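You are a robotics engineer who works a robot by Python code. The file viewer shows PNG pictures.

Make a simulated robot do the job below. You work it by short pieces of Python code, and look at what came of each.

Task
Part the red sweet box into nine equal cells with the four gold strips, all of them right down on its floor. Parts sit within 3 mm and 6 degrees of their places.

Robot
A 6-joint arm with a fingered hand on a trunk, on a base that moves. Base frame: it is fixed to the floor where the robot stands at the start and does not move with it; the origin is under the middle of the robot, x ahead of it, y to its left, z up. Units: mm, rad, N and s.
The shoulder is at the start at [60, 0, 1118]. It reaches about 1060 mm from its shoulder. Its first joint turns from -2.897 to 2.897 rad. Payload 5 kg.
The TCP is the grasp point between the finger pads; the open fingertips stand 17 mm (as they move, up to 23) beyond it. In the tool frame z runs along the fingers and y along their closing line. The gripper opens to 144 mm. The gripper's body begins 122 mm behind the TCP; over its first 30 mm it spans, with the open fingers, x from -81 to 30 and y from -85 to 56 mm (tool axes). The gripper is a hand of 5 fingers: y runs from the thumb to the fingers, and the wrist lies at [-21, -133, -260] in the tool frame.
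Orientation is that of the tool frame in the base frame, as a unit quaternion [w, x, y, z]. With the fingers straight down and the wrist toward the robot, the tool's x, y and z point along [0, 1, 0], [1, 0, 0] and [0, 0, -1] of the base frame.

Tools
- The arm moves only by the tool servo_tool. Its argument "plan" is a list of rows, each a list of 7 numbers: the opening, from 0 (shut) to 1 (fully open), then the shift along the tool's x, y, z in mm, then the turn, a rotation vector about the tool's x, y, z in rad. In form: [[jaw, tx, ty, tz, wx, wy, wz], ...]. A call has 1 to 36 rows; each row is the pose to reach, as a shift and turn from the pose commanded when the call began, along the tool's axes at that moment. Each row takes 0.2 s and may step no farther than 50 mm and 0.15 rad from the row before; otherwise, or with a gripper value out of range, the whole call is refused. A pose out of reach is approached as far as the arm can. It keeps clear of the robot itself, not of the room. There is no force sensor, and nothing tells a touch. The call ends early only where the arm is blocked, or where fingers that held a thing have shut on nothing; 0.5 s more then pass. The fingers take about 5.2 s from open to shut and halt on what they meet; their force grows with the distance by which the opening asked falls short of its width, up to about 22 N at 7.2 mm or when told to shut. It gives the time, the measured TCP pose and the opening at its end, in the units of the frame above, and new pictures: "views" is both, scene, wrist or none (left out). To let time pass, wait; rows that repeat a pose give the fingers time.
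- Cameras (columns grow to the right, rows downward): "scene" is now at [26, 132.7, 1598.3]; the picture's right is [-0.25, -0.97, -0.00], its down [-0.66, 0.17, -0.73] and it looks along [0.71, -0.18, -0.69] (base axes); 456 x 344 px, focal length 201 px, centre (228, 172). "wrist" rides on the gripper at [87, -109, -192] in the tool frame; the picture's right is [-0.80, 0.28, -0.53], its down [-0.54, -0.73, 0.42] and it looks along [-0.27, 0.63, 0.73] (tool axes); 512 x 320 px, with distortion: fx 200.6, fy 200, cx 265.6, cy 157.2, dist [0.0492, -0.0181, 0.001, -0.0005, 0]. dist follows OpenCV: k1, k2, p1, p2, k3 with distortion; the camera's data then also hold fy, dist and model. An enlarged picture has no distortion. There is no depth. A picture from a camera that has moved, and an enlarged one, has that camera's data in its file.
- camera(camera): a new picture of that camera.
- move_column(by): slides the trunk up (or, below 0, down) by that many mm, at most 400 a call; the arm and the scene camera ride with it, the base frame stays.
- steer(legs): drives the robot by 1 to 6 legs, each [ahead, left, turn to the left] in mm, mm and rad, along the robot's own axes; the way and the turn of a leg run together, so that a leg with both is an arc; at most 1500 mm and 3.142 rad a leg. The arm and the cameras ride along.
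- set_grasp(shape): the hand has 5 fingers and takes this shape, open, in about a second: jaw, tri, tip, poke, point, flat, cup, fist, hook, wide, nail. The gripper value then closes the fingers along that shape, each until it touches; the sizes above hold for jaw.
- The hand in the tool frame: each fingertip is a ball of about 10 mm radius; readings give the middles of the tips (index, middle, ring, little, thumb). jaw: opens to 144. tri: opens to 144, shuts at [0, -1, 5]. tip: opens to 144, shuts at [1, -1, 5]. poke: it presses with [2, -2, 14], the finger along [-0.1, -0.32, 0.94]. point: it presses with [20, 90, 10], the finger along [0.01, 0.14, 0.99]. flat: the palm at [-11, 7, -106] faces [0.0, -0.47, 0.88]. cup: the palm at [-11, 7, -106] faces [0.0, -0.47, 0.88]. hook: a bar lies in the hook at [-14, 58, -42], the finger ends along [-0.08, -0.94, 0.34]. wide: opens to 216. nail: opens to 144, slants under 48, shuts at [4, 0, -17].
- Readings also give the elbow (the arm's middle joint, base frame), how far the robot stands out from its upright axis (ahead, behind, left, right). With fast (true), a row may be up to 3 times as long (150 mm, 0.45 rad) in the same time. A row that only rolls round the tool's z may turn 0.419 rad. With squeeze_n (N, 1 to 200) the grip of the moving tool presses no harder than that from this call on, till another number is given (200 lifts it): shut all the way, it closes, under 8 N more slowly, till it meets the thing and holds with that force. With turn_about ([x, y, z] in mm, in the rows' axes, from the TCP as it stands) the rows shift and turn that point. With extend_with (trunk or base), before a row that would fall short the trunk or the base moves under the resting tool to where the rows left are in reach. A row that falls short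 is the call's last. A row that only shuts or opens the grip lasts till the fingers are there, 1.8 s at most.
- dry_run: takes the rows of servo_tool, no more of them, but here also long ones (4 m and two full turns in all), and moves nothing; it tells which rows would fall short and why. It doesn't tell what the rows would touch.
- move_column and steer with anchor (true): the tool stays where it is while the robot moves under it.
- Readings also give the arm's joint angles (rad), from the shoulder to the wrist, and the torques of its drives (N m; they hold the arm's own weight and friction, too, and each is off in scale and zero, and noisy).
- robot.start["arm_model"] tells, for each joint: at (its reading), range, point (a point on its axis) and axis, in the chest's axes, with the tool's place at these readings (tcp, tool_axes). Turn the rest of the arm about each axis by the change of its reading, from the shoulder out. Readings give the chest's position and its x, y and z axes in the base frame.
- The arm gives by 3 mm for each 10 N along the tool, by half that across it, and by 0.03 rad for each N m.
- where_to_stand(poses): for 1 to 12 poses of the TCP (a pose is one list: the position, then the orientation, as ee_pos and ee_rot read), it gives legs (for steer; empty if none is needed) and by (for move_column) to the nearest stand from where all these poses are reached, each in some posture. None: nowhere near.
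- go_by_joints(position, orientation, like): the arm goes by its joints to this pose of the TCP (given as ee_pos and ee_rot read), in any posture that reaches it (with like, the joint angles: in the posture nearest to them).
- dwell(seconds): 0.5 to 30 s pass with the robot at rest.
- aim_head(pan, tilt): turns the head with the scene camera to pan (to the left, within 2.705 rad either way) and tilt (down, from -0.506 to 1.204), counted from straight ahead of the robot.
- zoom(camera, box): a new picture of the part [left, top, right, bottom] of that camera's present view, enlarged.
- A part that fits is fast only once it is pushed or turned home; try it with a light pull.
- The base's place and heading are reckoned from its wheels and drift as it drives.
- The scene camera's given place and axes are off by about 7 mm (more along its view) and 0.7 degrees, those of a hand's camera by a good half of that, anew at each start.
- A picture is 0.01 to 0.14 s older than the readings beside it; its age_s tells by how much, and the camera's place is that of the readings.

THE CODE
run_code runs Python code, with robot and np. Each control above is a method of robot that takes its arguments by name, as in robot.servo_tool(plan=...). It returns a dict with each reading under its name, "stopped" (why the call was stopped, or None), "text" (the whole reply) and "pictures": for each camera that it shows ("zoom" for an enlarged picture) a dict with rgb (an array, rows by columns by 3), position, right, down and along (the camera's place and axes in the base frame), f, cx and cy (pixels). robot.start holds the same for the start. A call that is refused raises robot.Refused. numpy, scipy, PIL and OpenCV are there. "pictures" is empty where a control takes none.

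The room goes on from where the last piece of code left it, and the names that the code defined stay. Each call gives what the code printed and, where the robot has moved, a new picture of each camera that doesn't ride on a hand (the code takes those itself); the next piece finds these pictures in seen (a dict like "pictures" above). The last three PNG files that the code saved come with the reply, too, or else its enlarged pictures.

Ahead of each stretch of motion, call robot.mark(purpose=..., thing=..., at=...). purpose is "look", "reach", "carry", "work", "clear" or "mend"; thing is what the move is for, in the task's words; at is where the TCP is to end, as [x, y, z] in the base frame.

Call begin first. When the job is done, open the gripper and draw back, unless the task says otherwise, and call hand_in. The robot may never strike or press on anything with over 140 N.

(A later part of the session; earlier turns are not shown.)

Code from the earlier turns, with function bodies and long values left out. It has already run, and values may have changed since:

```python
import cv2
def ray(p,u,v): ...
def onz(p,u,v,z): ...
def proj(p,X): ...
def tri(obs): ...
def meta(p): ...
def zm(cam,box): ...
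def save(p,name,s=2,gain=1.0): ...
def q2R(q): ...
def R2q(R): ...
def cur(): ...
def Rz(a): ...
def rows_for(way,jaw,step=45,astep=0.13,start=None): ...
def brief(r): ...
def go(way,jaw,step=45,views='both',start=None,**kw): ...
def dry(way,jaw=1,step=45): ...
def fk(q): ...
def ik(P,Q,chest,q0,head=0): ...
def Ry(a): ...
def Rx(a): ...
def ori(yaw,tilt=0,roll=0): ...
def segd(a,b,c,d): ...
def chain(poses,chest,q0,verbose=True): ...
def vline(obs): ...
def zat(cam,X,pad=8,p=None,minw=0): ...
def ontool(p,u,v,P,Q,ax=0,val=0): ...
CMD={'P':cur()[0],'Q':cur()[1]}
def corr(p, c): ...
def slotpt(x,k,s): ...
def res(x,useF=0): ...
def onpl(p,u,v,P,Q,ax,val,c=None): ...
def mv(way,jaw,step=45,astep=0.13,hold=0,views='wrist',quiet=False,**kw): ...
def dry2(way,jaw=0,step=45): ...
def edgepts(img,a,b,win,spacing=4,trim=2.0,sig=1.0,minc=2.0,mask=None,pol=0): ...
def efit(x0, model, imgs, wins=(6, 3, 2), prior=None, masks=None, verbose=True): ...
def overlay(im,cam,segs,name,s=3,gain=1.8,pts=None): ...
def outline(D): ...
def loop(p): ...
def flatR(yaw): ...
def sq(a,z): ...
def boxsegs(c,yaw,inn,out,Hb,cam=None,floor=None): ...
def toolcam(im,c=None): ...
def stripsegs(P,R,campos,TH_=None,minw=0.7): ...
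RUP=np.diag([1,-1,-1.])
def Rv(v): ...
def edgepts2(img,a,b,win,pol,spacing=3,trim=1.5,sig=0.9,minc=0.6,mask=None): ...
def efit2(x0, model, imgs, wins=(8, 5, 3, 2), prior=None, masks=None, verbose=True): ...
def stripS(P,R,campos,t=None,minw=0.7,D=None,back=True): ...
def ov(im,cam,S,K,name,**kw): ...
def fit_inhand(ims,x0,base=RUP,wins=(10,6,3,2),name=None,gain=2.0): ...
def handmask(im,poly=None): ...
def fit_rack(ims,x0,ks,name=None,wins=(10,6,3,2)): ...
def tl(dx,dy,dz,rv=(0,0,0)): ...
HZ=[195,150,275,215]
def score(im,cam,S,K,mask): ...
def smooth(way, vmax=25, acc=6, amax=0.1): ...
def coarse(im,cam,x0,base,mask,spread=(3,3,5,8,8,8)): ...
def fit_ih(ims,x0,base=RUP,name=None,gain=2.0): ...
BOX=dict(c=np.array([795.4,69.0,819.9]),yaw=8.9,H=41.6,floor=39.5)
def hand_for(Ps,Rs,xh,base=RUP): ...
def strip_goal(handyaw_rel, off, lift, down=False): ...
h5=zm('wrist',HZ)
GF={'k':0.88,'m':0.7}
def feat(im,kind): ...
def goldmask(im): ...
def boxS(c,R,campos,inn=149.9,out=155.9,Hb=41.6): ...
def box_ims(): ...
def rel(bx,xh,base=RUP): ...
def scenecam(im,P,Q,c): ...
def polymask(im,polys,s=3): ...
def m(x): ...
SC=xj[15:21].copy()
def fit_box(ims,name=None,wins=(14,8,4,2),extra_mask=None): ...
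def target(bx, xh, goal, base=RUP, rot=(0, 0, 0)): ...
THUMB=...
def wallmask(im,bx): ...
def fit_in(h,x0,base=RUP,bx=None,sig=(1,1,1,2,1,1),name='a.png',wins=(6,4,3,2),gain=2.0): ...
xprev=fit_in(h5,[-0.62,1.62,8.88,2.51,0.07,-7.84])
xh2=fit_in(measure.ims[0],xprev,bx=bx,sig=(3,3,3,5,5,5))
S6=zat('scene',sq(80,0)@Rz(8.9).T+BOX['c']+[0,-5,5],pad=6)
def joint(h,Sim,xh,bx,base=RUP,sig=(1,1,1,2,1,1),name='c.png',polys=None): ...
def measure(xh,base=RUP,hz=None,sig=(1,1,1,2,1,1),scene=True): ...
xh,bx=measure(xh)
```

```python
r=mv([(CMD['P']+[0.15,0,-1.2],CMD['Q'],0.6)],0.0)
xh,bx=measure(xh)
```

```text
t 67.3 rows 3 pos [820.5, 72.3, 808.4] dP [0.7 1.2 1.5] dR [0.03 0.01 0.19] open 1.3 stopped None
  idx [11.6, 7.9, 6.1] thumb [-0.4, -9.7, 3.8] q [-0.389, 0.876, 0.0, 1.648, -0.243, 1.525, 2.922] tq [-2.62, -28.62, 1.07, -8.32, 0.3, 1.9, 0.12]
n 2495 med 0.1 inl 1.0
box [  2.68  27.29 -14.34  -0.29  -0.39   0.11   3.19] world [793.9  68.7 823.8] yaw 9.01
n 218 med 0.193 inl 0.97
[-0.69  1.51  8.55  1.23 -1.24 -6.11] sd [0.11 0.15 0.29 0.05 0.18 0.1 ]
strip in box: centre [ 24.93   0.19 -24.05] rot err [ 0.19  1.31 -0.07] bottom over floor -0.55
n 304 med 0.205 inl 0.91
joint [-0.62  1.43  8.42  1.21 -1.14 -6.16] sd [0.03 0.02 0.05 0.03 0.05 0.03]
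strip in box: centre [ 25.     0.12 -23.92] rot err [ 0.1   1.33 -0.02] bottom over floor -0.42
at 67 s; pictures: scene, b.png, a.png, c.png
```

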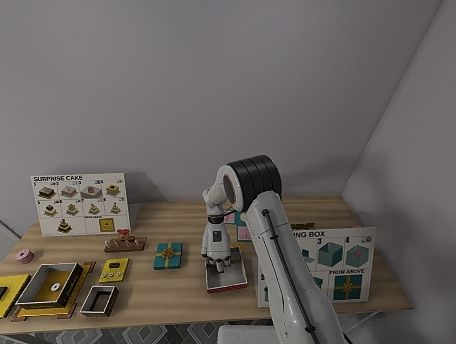

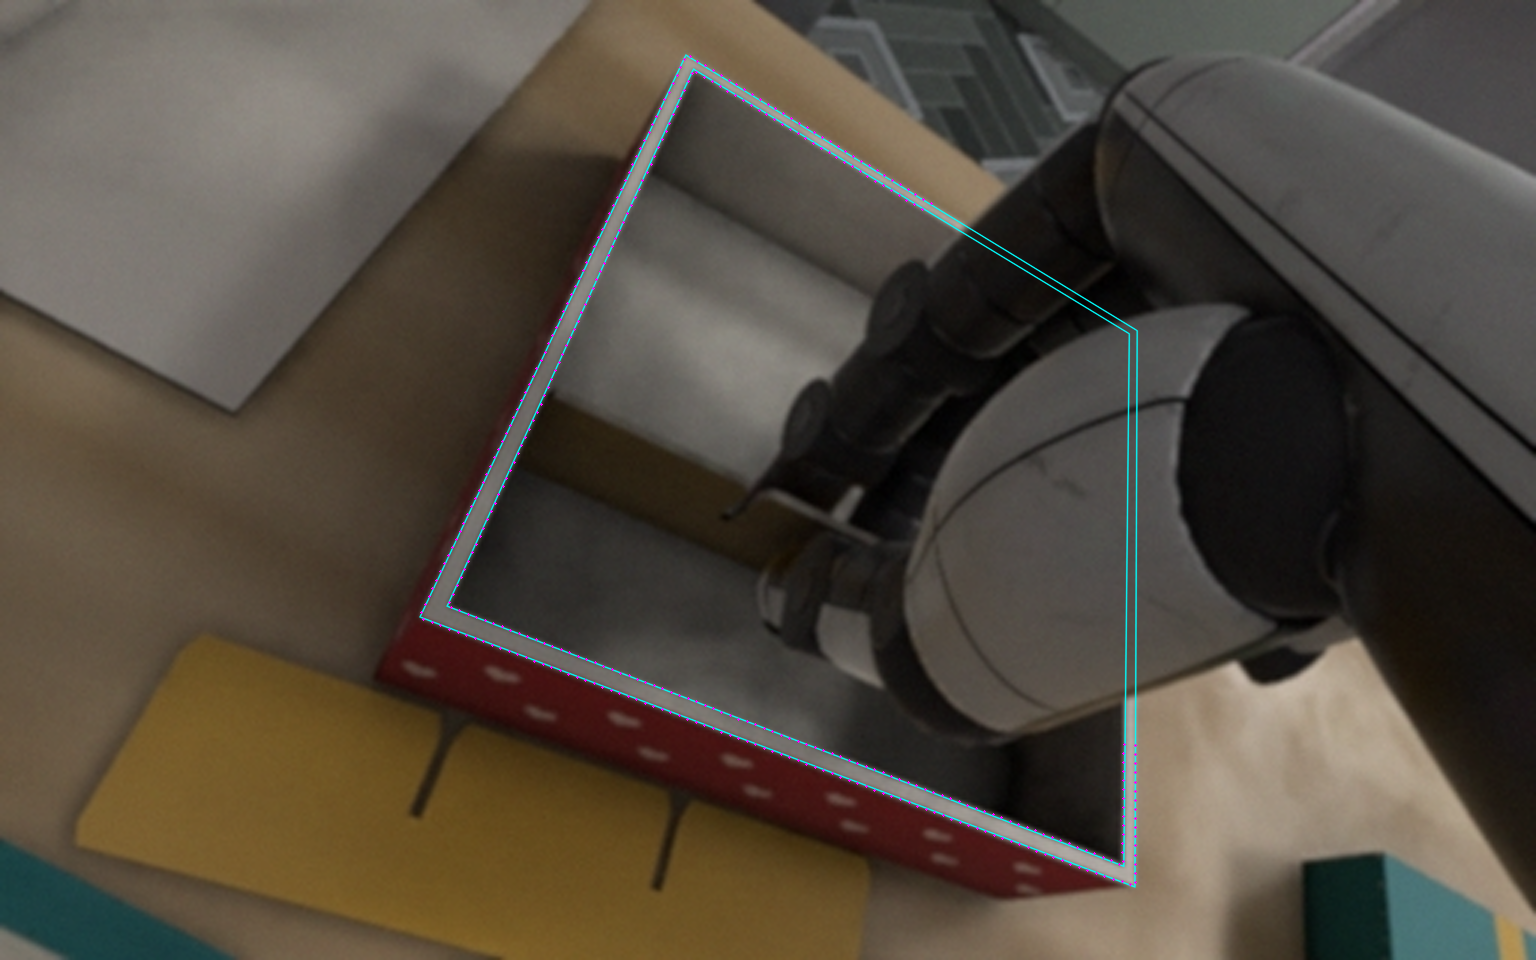

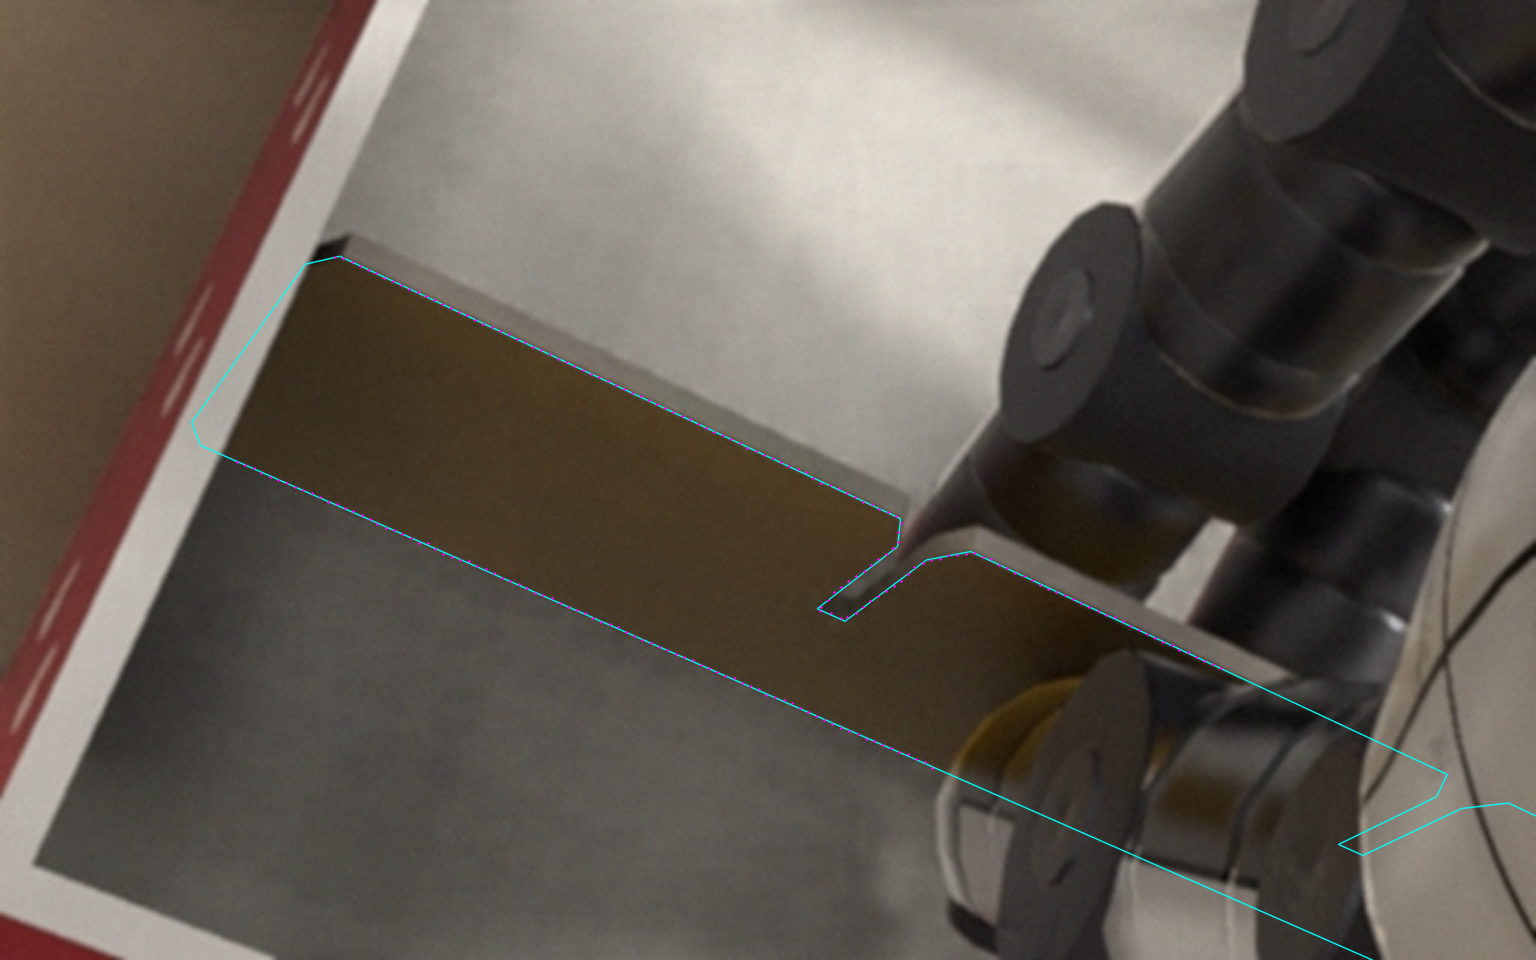

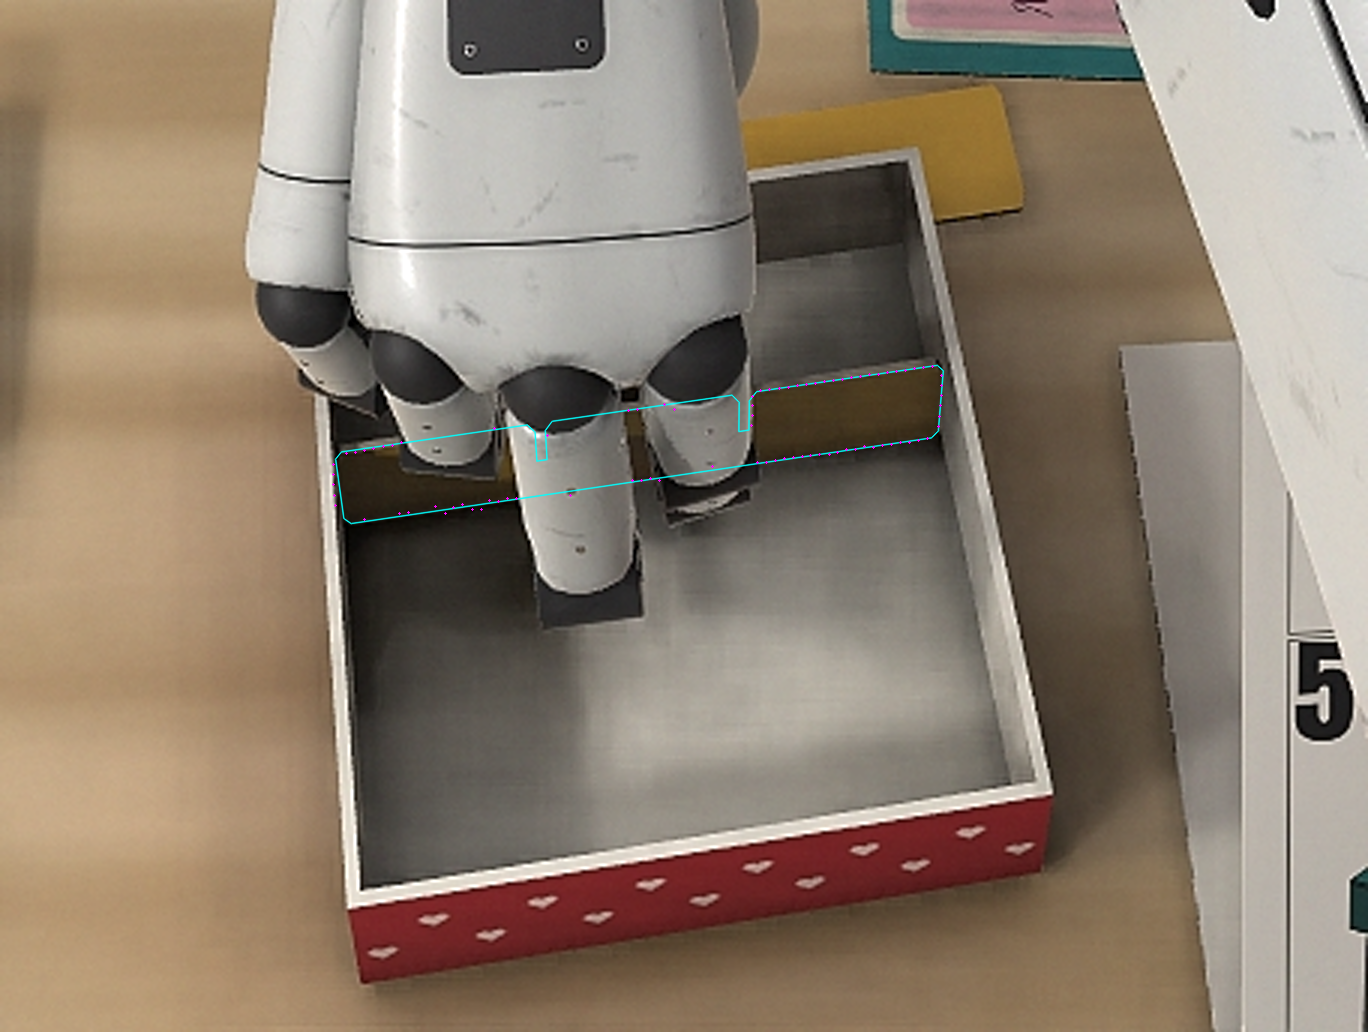

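```python
BOX['floor']=42.0;BOX['c']=np.array([793.9,68.6,822.8])
r=mv([(CMD['P']+[-0.55,-0.08,0],CMD['Q'])],0.0)
xh=fit_in(zm('wrist',HZ),xh,RUP,bx);rel(bx,xh)
robot.mark(purpose='clear',thing='second gold strip',at=(CMD['P']+[0,0,60]).round().tolist())
r=mv([(CMD['P'],CMD['Q'])],0.1);print(r['fingertips'])
xh,bx=measure(xh)
```

```text
t 68.0 rows 1 pos [819.7, 72.0, 806.9] dP [0.5 1.  0. ] dR [0.03 0.01 0.19] open 1.3 stopped None
  idx [11.6, 7.9, 6.1] thumb [-0.4, -9.7, 3.8] q [-0.389, 0.873, 0.0, 1.653, -0.241, 1.522, 2.922] tq [-2.85, -28.08, 0.47, -7.07, 0.13, 1.77, 0.08]
n 219 med 0.148 inl 0.97
[-0.64  1.38  8.52  2.44 -1.13 -6.18] sd [0.11 0.16 0.3  0.05 0.18 0.1 ]
strip in box: centre [ 25.05   0.13 -24.03] rot err [0.02 0.1  0.02] bottom over floor -0.03
t 69.5 rows 1 pos [819.7, 69.9, 806.9] dP [ 0.5 -1.1  0. ] dR [0.03 0.01 0.19] open 14.3 stopped None
  idx [11.1, 17.8, 5.8] thumb [0.4, -17.8, 4.9] q [-0.389, 0.874, 0.0, 1.653, -0.241, 1.52, 2.922] tq [-3.0, -30.17, 1.37, -8.02, 0.41, 2.21, 0.18]
[[11.1, 17.8, 5.8], [-11.4, 17.8, 5.2], [-34.6, -11.3, -81.8], [-51.7, -11.5, -90.0], [0.4, -17.8, 4.9]]
n 2514 med 0.104 inl 1.0
box [  1.6   26.61 -15.42  -0.34  -0.4    0.1    3.19] world [793.8  67.4 823.3] yaw 9.0
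n 218 med 0.138 inl 0.97
[-1.45  1.67  8.1   2.41 -1.02 -6.25] sd [0.11 0.15 0.29 0.05 0.18 0.1 ]
strip in box: centre [ 24.03  -0.03 -24.65] rot err [-0.03  0.16  0.1 ] bottom over floor -0.65
n 287 med 0.14 inl 0.92
joint [-1.28  1.33  7.47  2.31 -1.05 -6.23] sd [0.03 0.03 0.05 0.03 0.05 0.03]
strip in box: centre [ 24.37  -0.22 -24.03] rot err [0.   0.25 0.08] bottom over floor -0.03
at 69 s; pictures: scene, b.png, a.png, c.png
```

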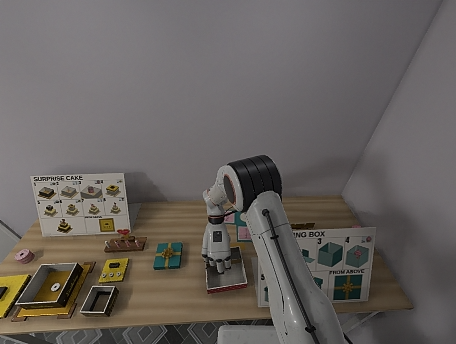

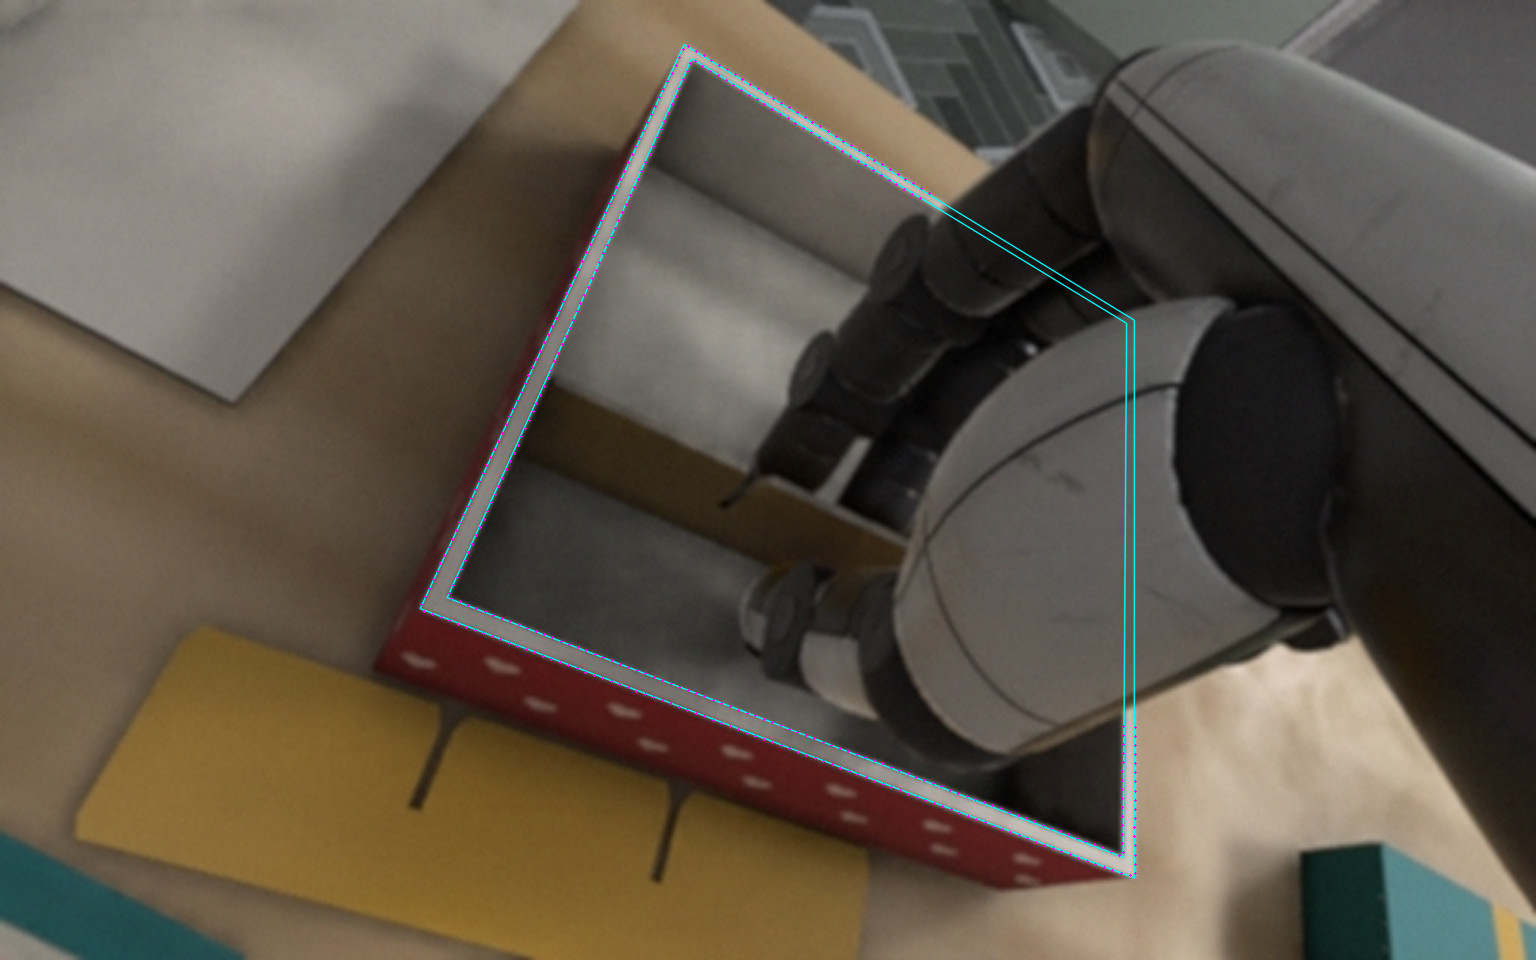

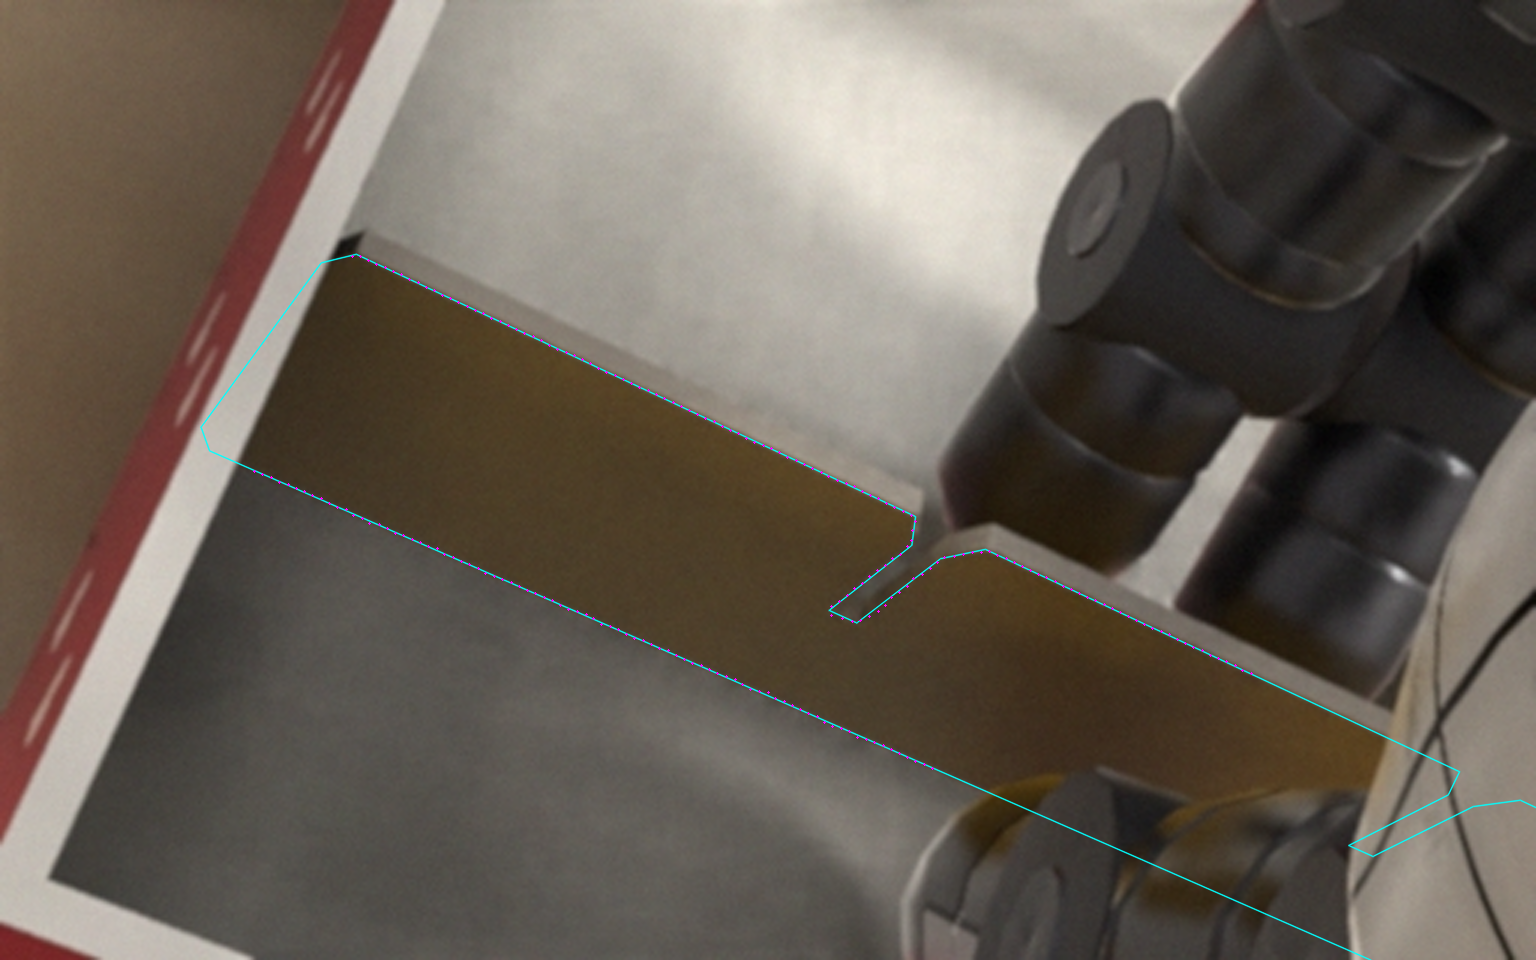

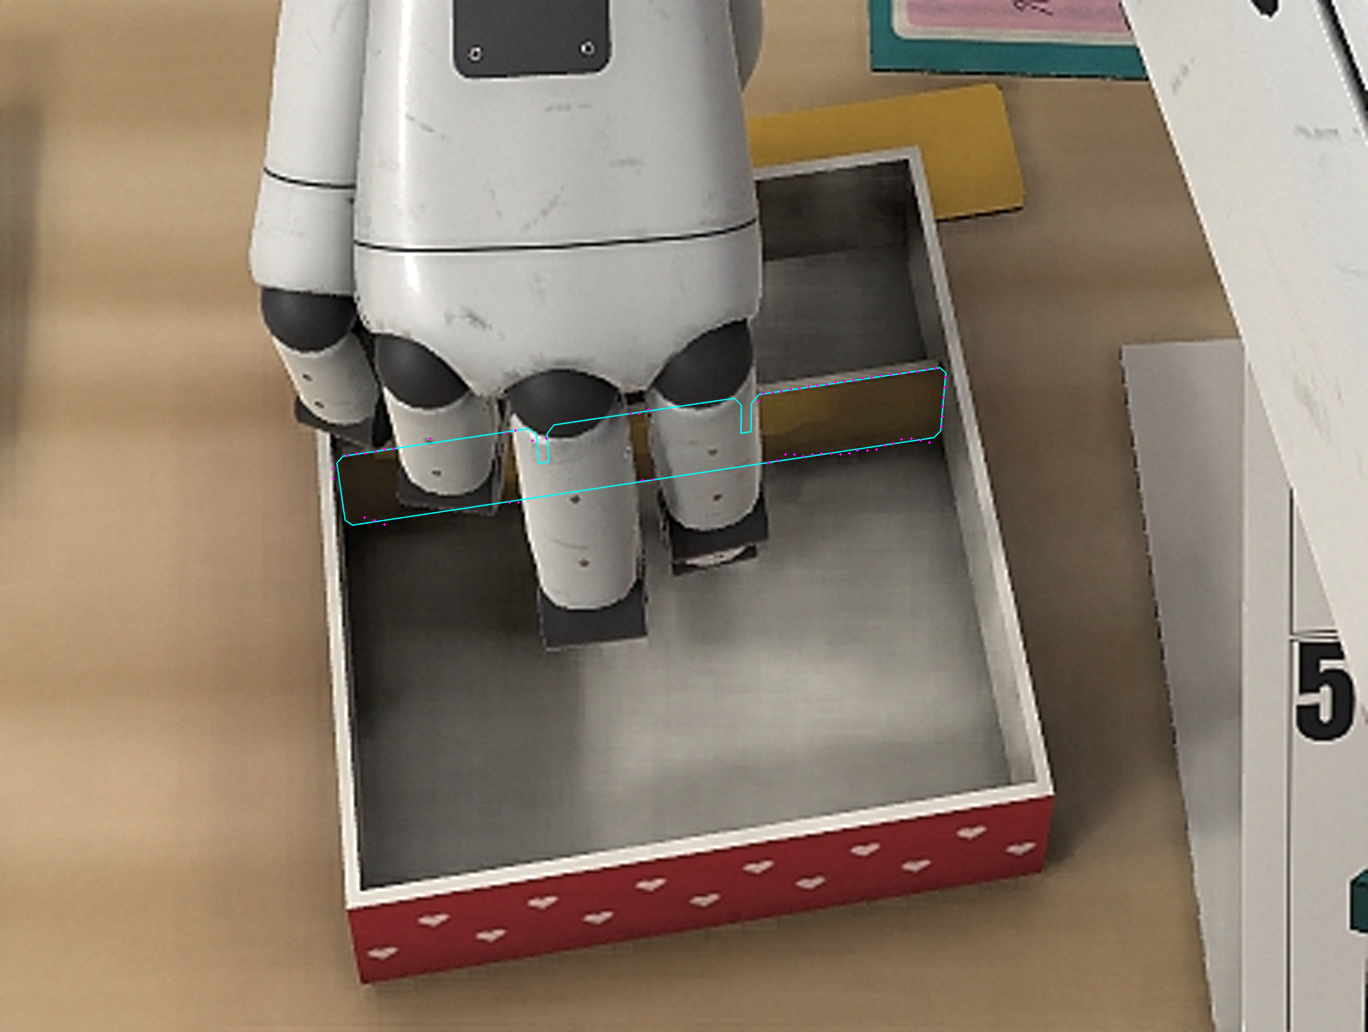

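```python
r=mv(smooth([(CMD['P']+[0,0,40],CMD['Q'])],vmax=12,acc=4),0.1,quiet=True)
robot.mark(purpose='reach',thing='third gold strip',at=[974,-302,809])
r=mv(smooth([(CMD['P']+[10,-6,20],CMD['Q']),([930,-20,880],ori(-177)),([968,-220,872],ori(-176.6)),([973.6,-301.7,848],ori(-176.6))],vmax=45,acc=12),0.1)
W11=zm('wrist',[165,150,305,280]);GF.update(k=0.78,m=0.55)
x11=fit_rack([W11],[0,0,48,0,0,0],[0,1],'a.png')
Sx=zm('scene',[195,238,262,296]);save(Sx,'c.png',2,1.5)
```

```text
t 71.0 rows 6 pos [818.8, 72.1, 846.1] dP [-0.4  1.1 -0.8] dR [0.19 0.01 0.11] open 14.3 stopped None
t 74.7 rows 13 pos [974.7, -301.2, 849.7] dP [1.1 0.5 1.7] dR [-0.07 -0.25  0.16] open 14.3 stopped None
  idx [11.1, 17.8, 5.8] thumb [0.4, -17.8, 4.9] q [0.239, 1.061, 0.0, 1.124, -0.799, 1.918, 2.279] tq [-3.75, -35.22, 1.08, -11.15, -0.68, 1.27, 0.17]
n 332 med 0.231 inl 0.75
[ -8.28   5.79  63.56  -4.3  -11.71   3.76  33.83   2.54] sd [0.29 0.35 0.71 0.07 0.43 0.13 0.14 0.03]
at 75 s; pictures: scene, a.png, c.png
```

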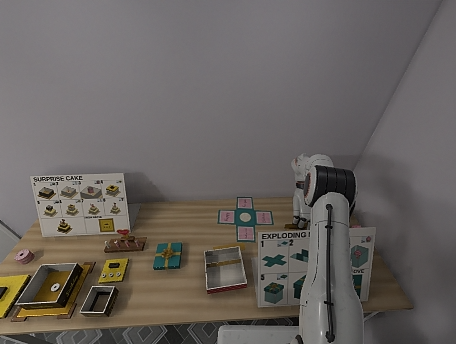

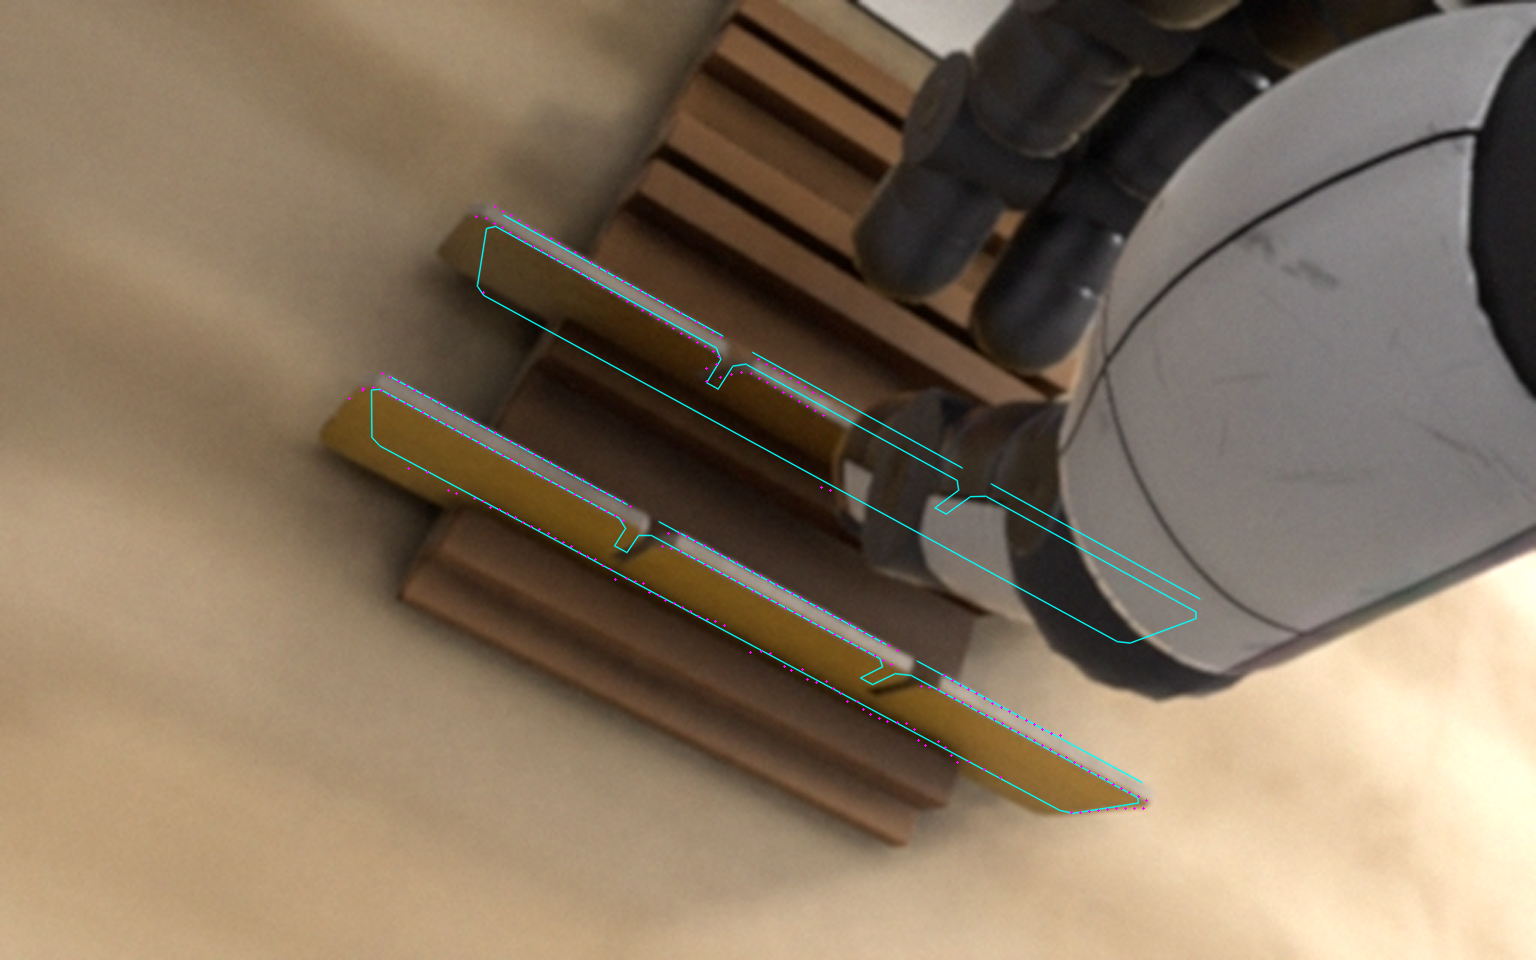

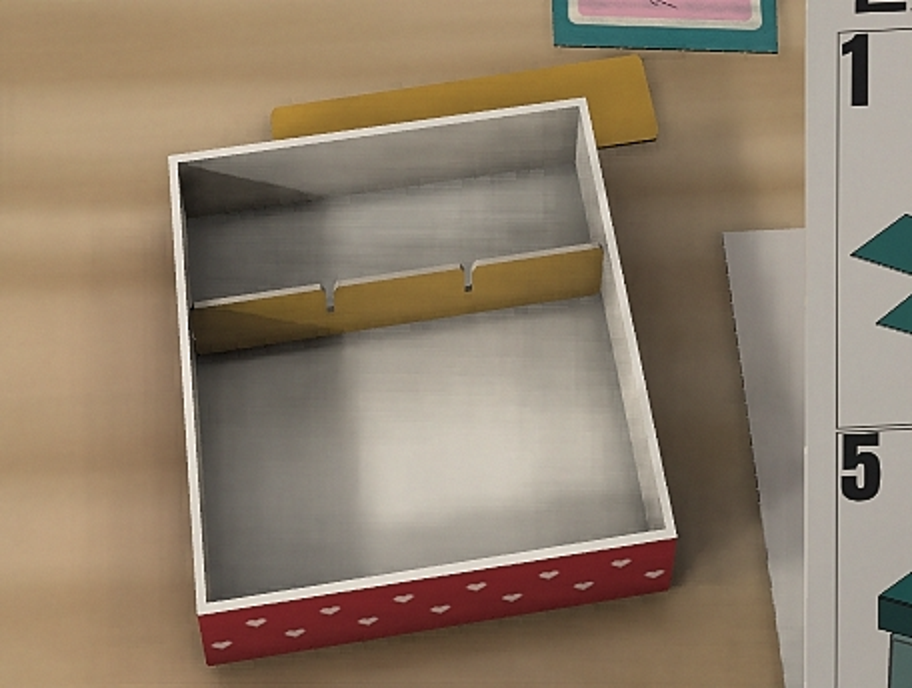

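```python
x4s=fit_in(W11,[-1.5,-35,48,0,0,0],sig=(3,3,2,5,0.3,1),wins=(8,5,3,2),name='b.png')
h=zm('wrist',[190,165,270,225])
x3s=fit_in(h,[x4s[0],x4s[1]+34,x4s[2],-5,x4s[4],x4s[5]],sig=(2,2,0.2,5,0.1,1),wins=(12,8,5,3,2))
```

```text
n 171 med 0.145 inl 0.85
[ -1.52 -34.49  47.54  -3.16  -0.04   0.32] sd [0.09 0.1  0.32 0.07 0.11 0.04]
n 188 med 0.138 inl 0.8
[ -1.68  -0.39  47.54 -12.52  -0.05   0.36] sd [0.03 0.04 0.08 0.03 0.04 0.03]
at 75 s; pictures: b.png, a.png
```

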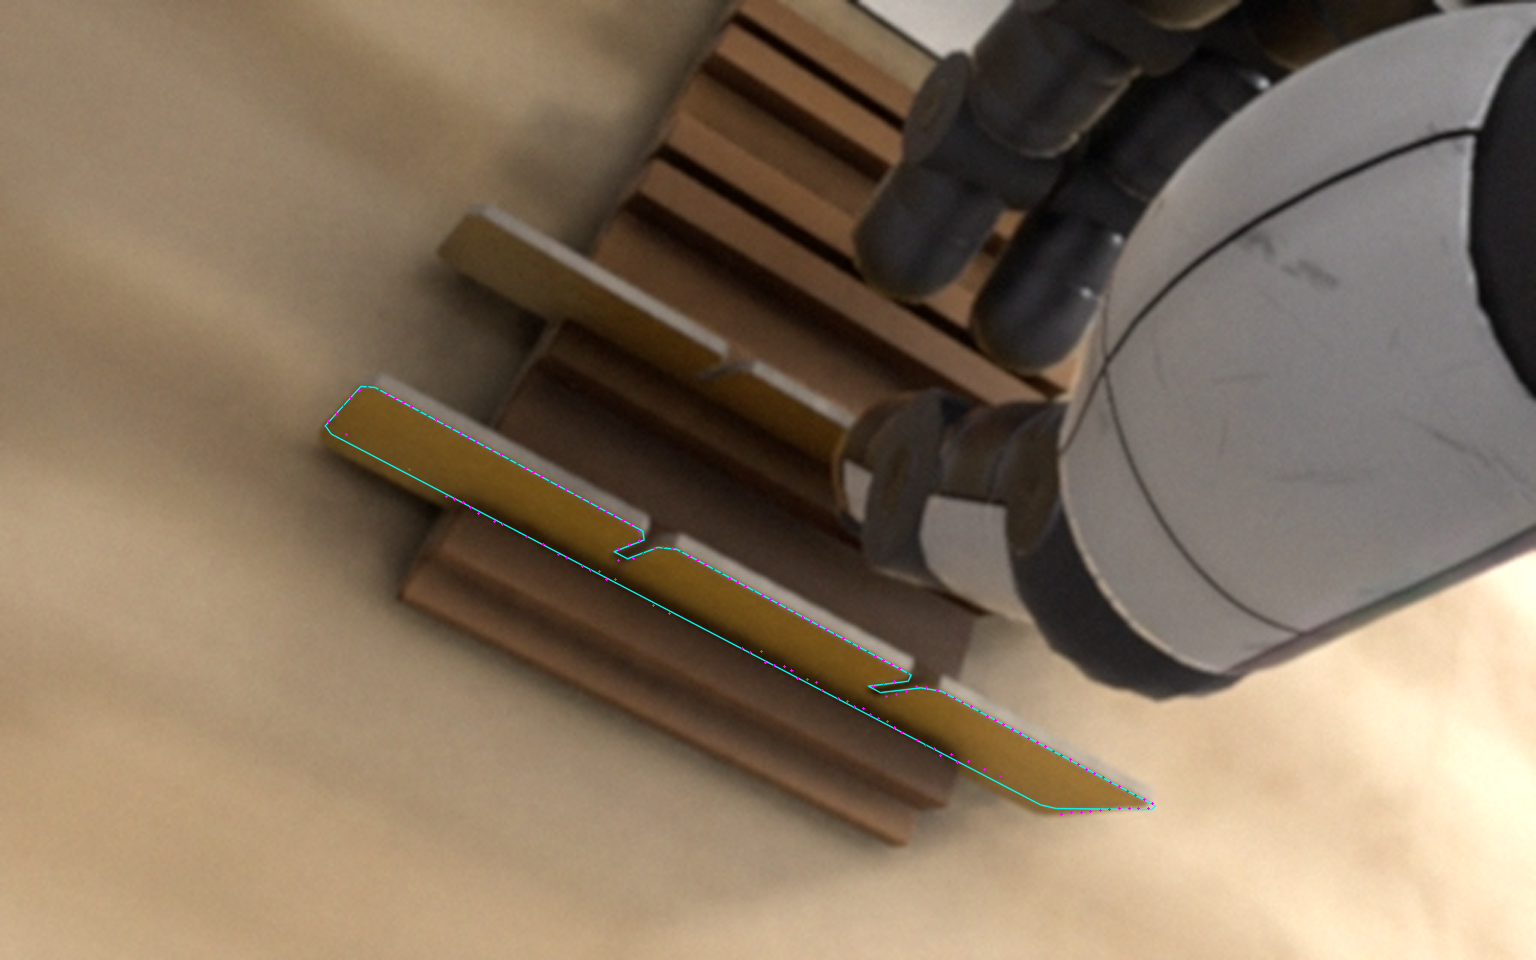

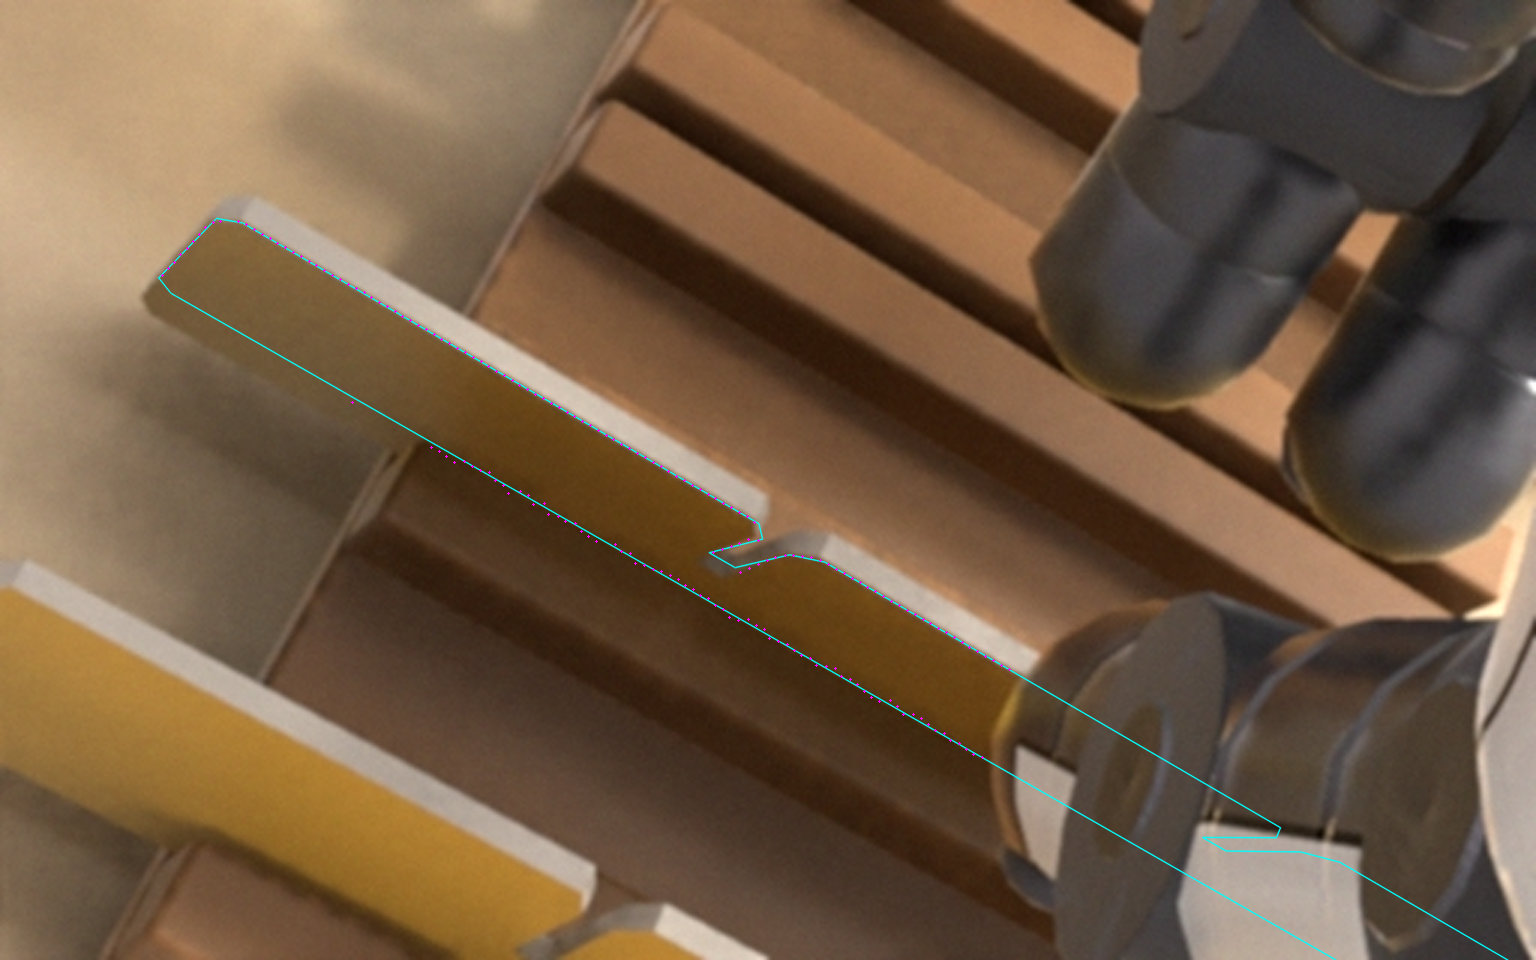

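```python
r=mv([(*tl(-1.2,-1.2,16),20),(*tl(-1.2,-1.2,28),6),(*tl(-1.2,0,38),5)],0.1)
r=mv([tl(0,0,0)],0.0,hold=2,squeeze_n=8);print(r['fingertips'])
h1=zm('wrist',HZ);xh=fit_ih([h1],[-0.5,2,9,3,0,0],name='b.png')
robot.mark(purpose='carry',thing='third gold strip',at=[770,64,808])
r=mv([(CMD['P']+[0,0,9],CMD['Q'],2.3)]+[(CMD['P']+[0,0,16],CMD['Q'],7),(CMD['P']+[-2,4,40],CMD['Q'],12),(CMD['P']+[-3,7,46],CMD['Q'],12)],0.0);print(r['fingertips'])
h4=zm('wrist',HZ);xh=fit_ih([h4],[-0.5,2,9,3,0,-4],name='a.png')
```

```text
t 76.3 rows 6 pos [974.5, -299.8, 811.5] dP [1.  0.7 1.5] dR [-0.07 -0.25  0.16] open 14.3 stopped None
  idx [11.1, 17.8, 5.8] thumb [0.4, -17.8, 4.9] q [0.236, 1.134, 0.0, 1.091, -0.77, 1.862, 2.316] tq [-3.74, -36.48, 1.07, -10.77, -0.62, 1.36, 0.14]
t 77.8 rows 3 pos [975.2, -299.6, 811.9] dP [1.7 0.9 1.9] dR [-0.16 -0.17  0.09] open 1.6 stopped None
  idx [11.9, 10.3, 6.6] thumb [-0.5, -9.5, 4.4] q [0.236, 1.134, 0.0, 1.091, -0.773, 1.868, 2.316] tq [-4.17, -36.03, 0.84, -13.3, -0.29, 0.8, 0.04]
[[11.9, 10.3, 6.6], [-12.7, 13.7, 6.0], [-34.7, -9.3, -86.5], [-52.0, -9.9, -94.2], [-0.5, -9.5, 4.4]]
n 142 med 0.076 inl 0.96
[ 0.67  2.73  9.79  4.69 -0.81 -0.42] sd [0.02 0.11 0.21 0.06 0.11 0.08]
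t 80.1 rows 9 pos [972.3, -292.0, 856.0] dP [1.8 1.5 0. ] dR [-0.07 -0.25  0.16] open 0.5 stopped None
  idx [13.1, 7.8, 6.2] thumb [0.0, -10.0, 3.9] q [0.227, 1.035, 0.0, 1.157, -0.789, 1.911, 2.293] tq [-3.38, -34.82, 0.79, -11.87, -0.83, 1.54, 0.15]
[[13.1, 7.8, 6.2], [-13.9, 10.3, 4.8], [-34.7, -6.0, -93.2], [-51.7, -8.0, -100.0], [0.0, -10.0, 3.9]]
n 195 med 0.085 inl 0.97
[ 0.55  1.73  9.81  3.53 -0.48 -6.41] sd [0.03 0.09 0.18 0.04 0.11 0.06]
at 80 s; pictures: scene, b.png, a.png
```

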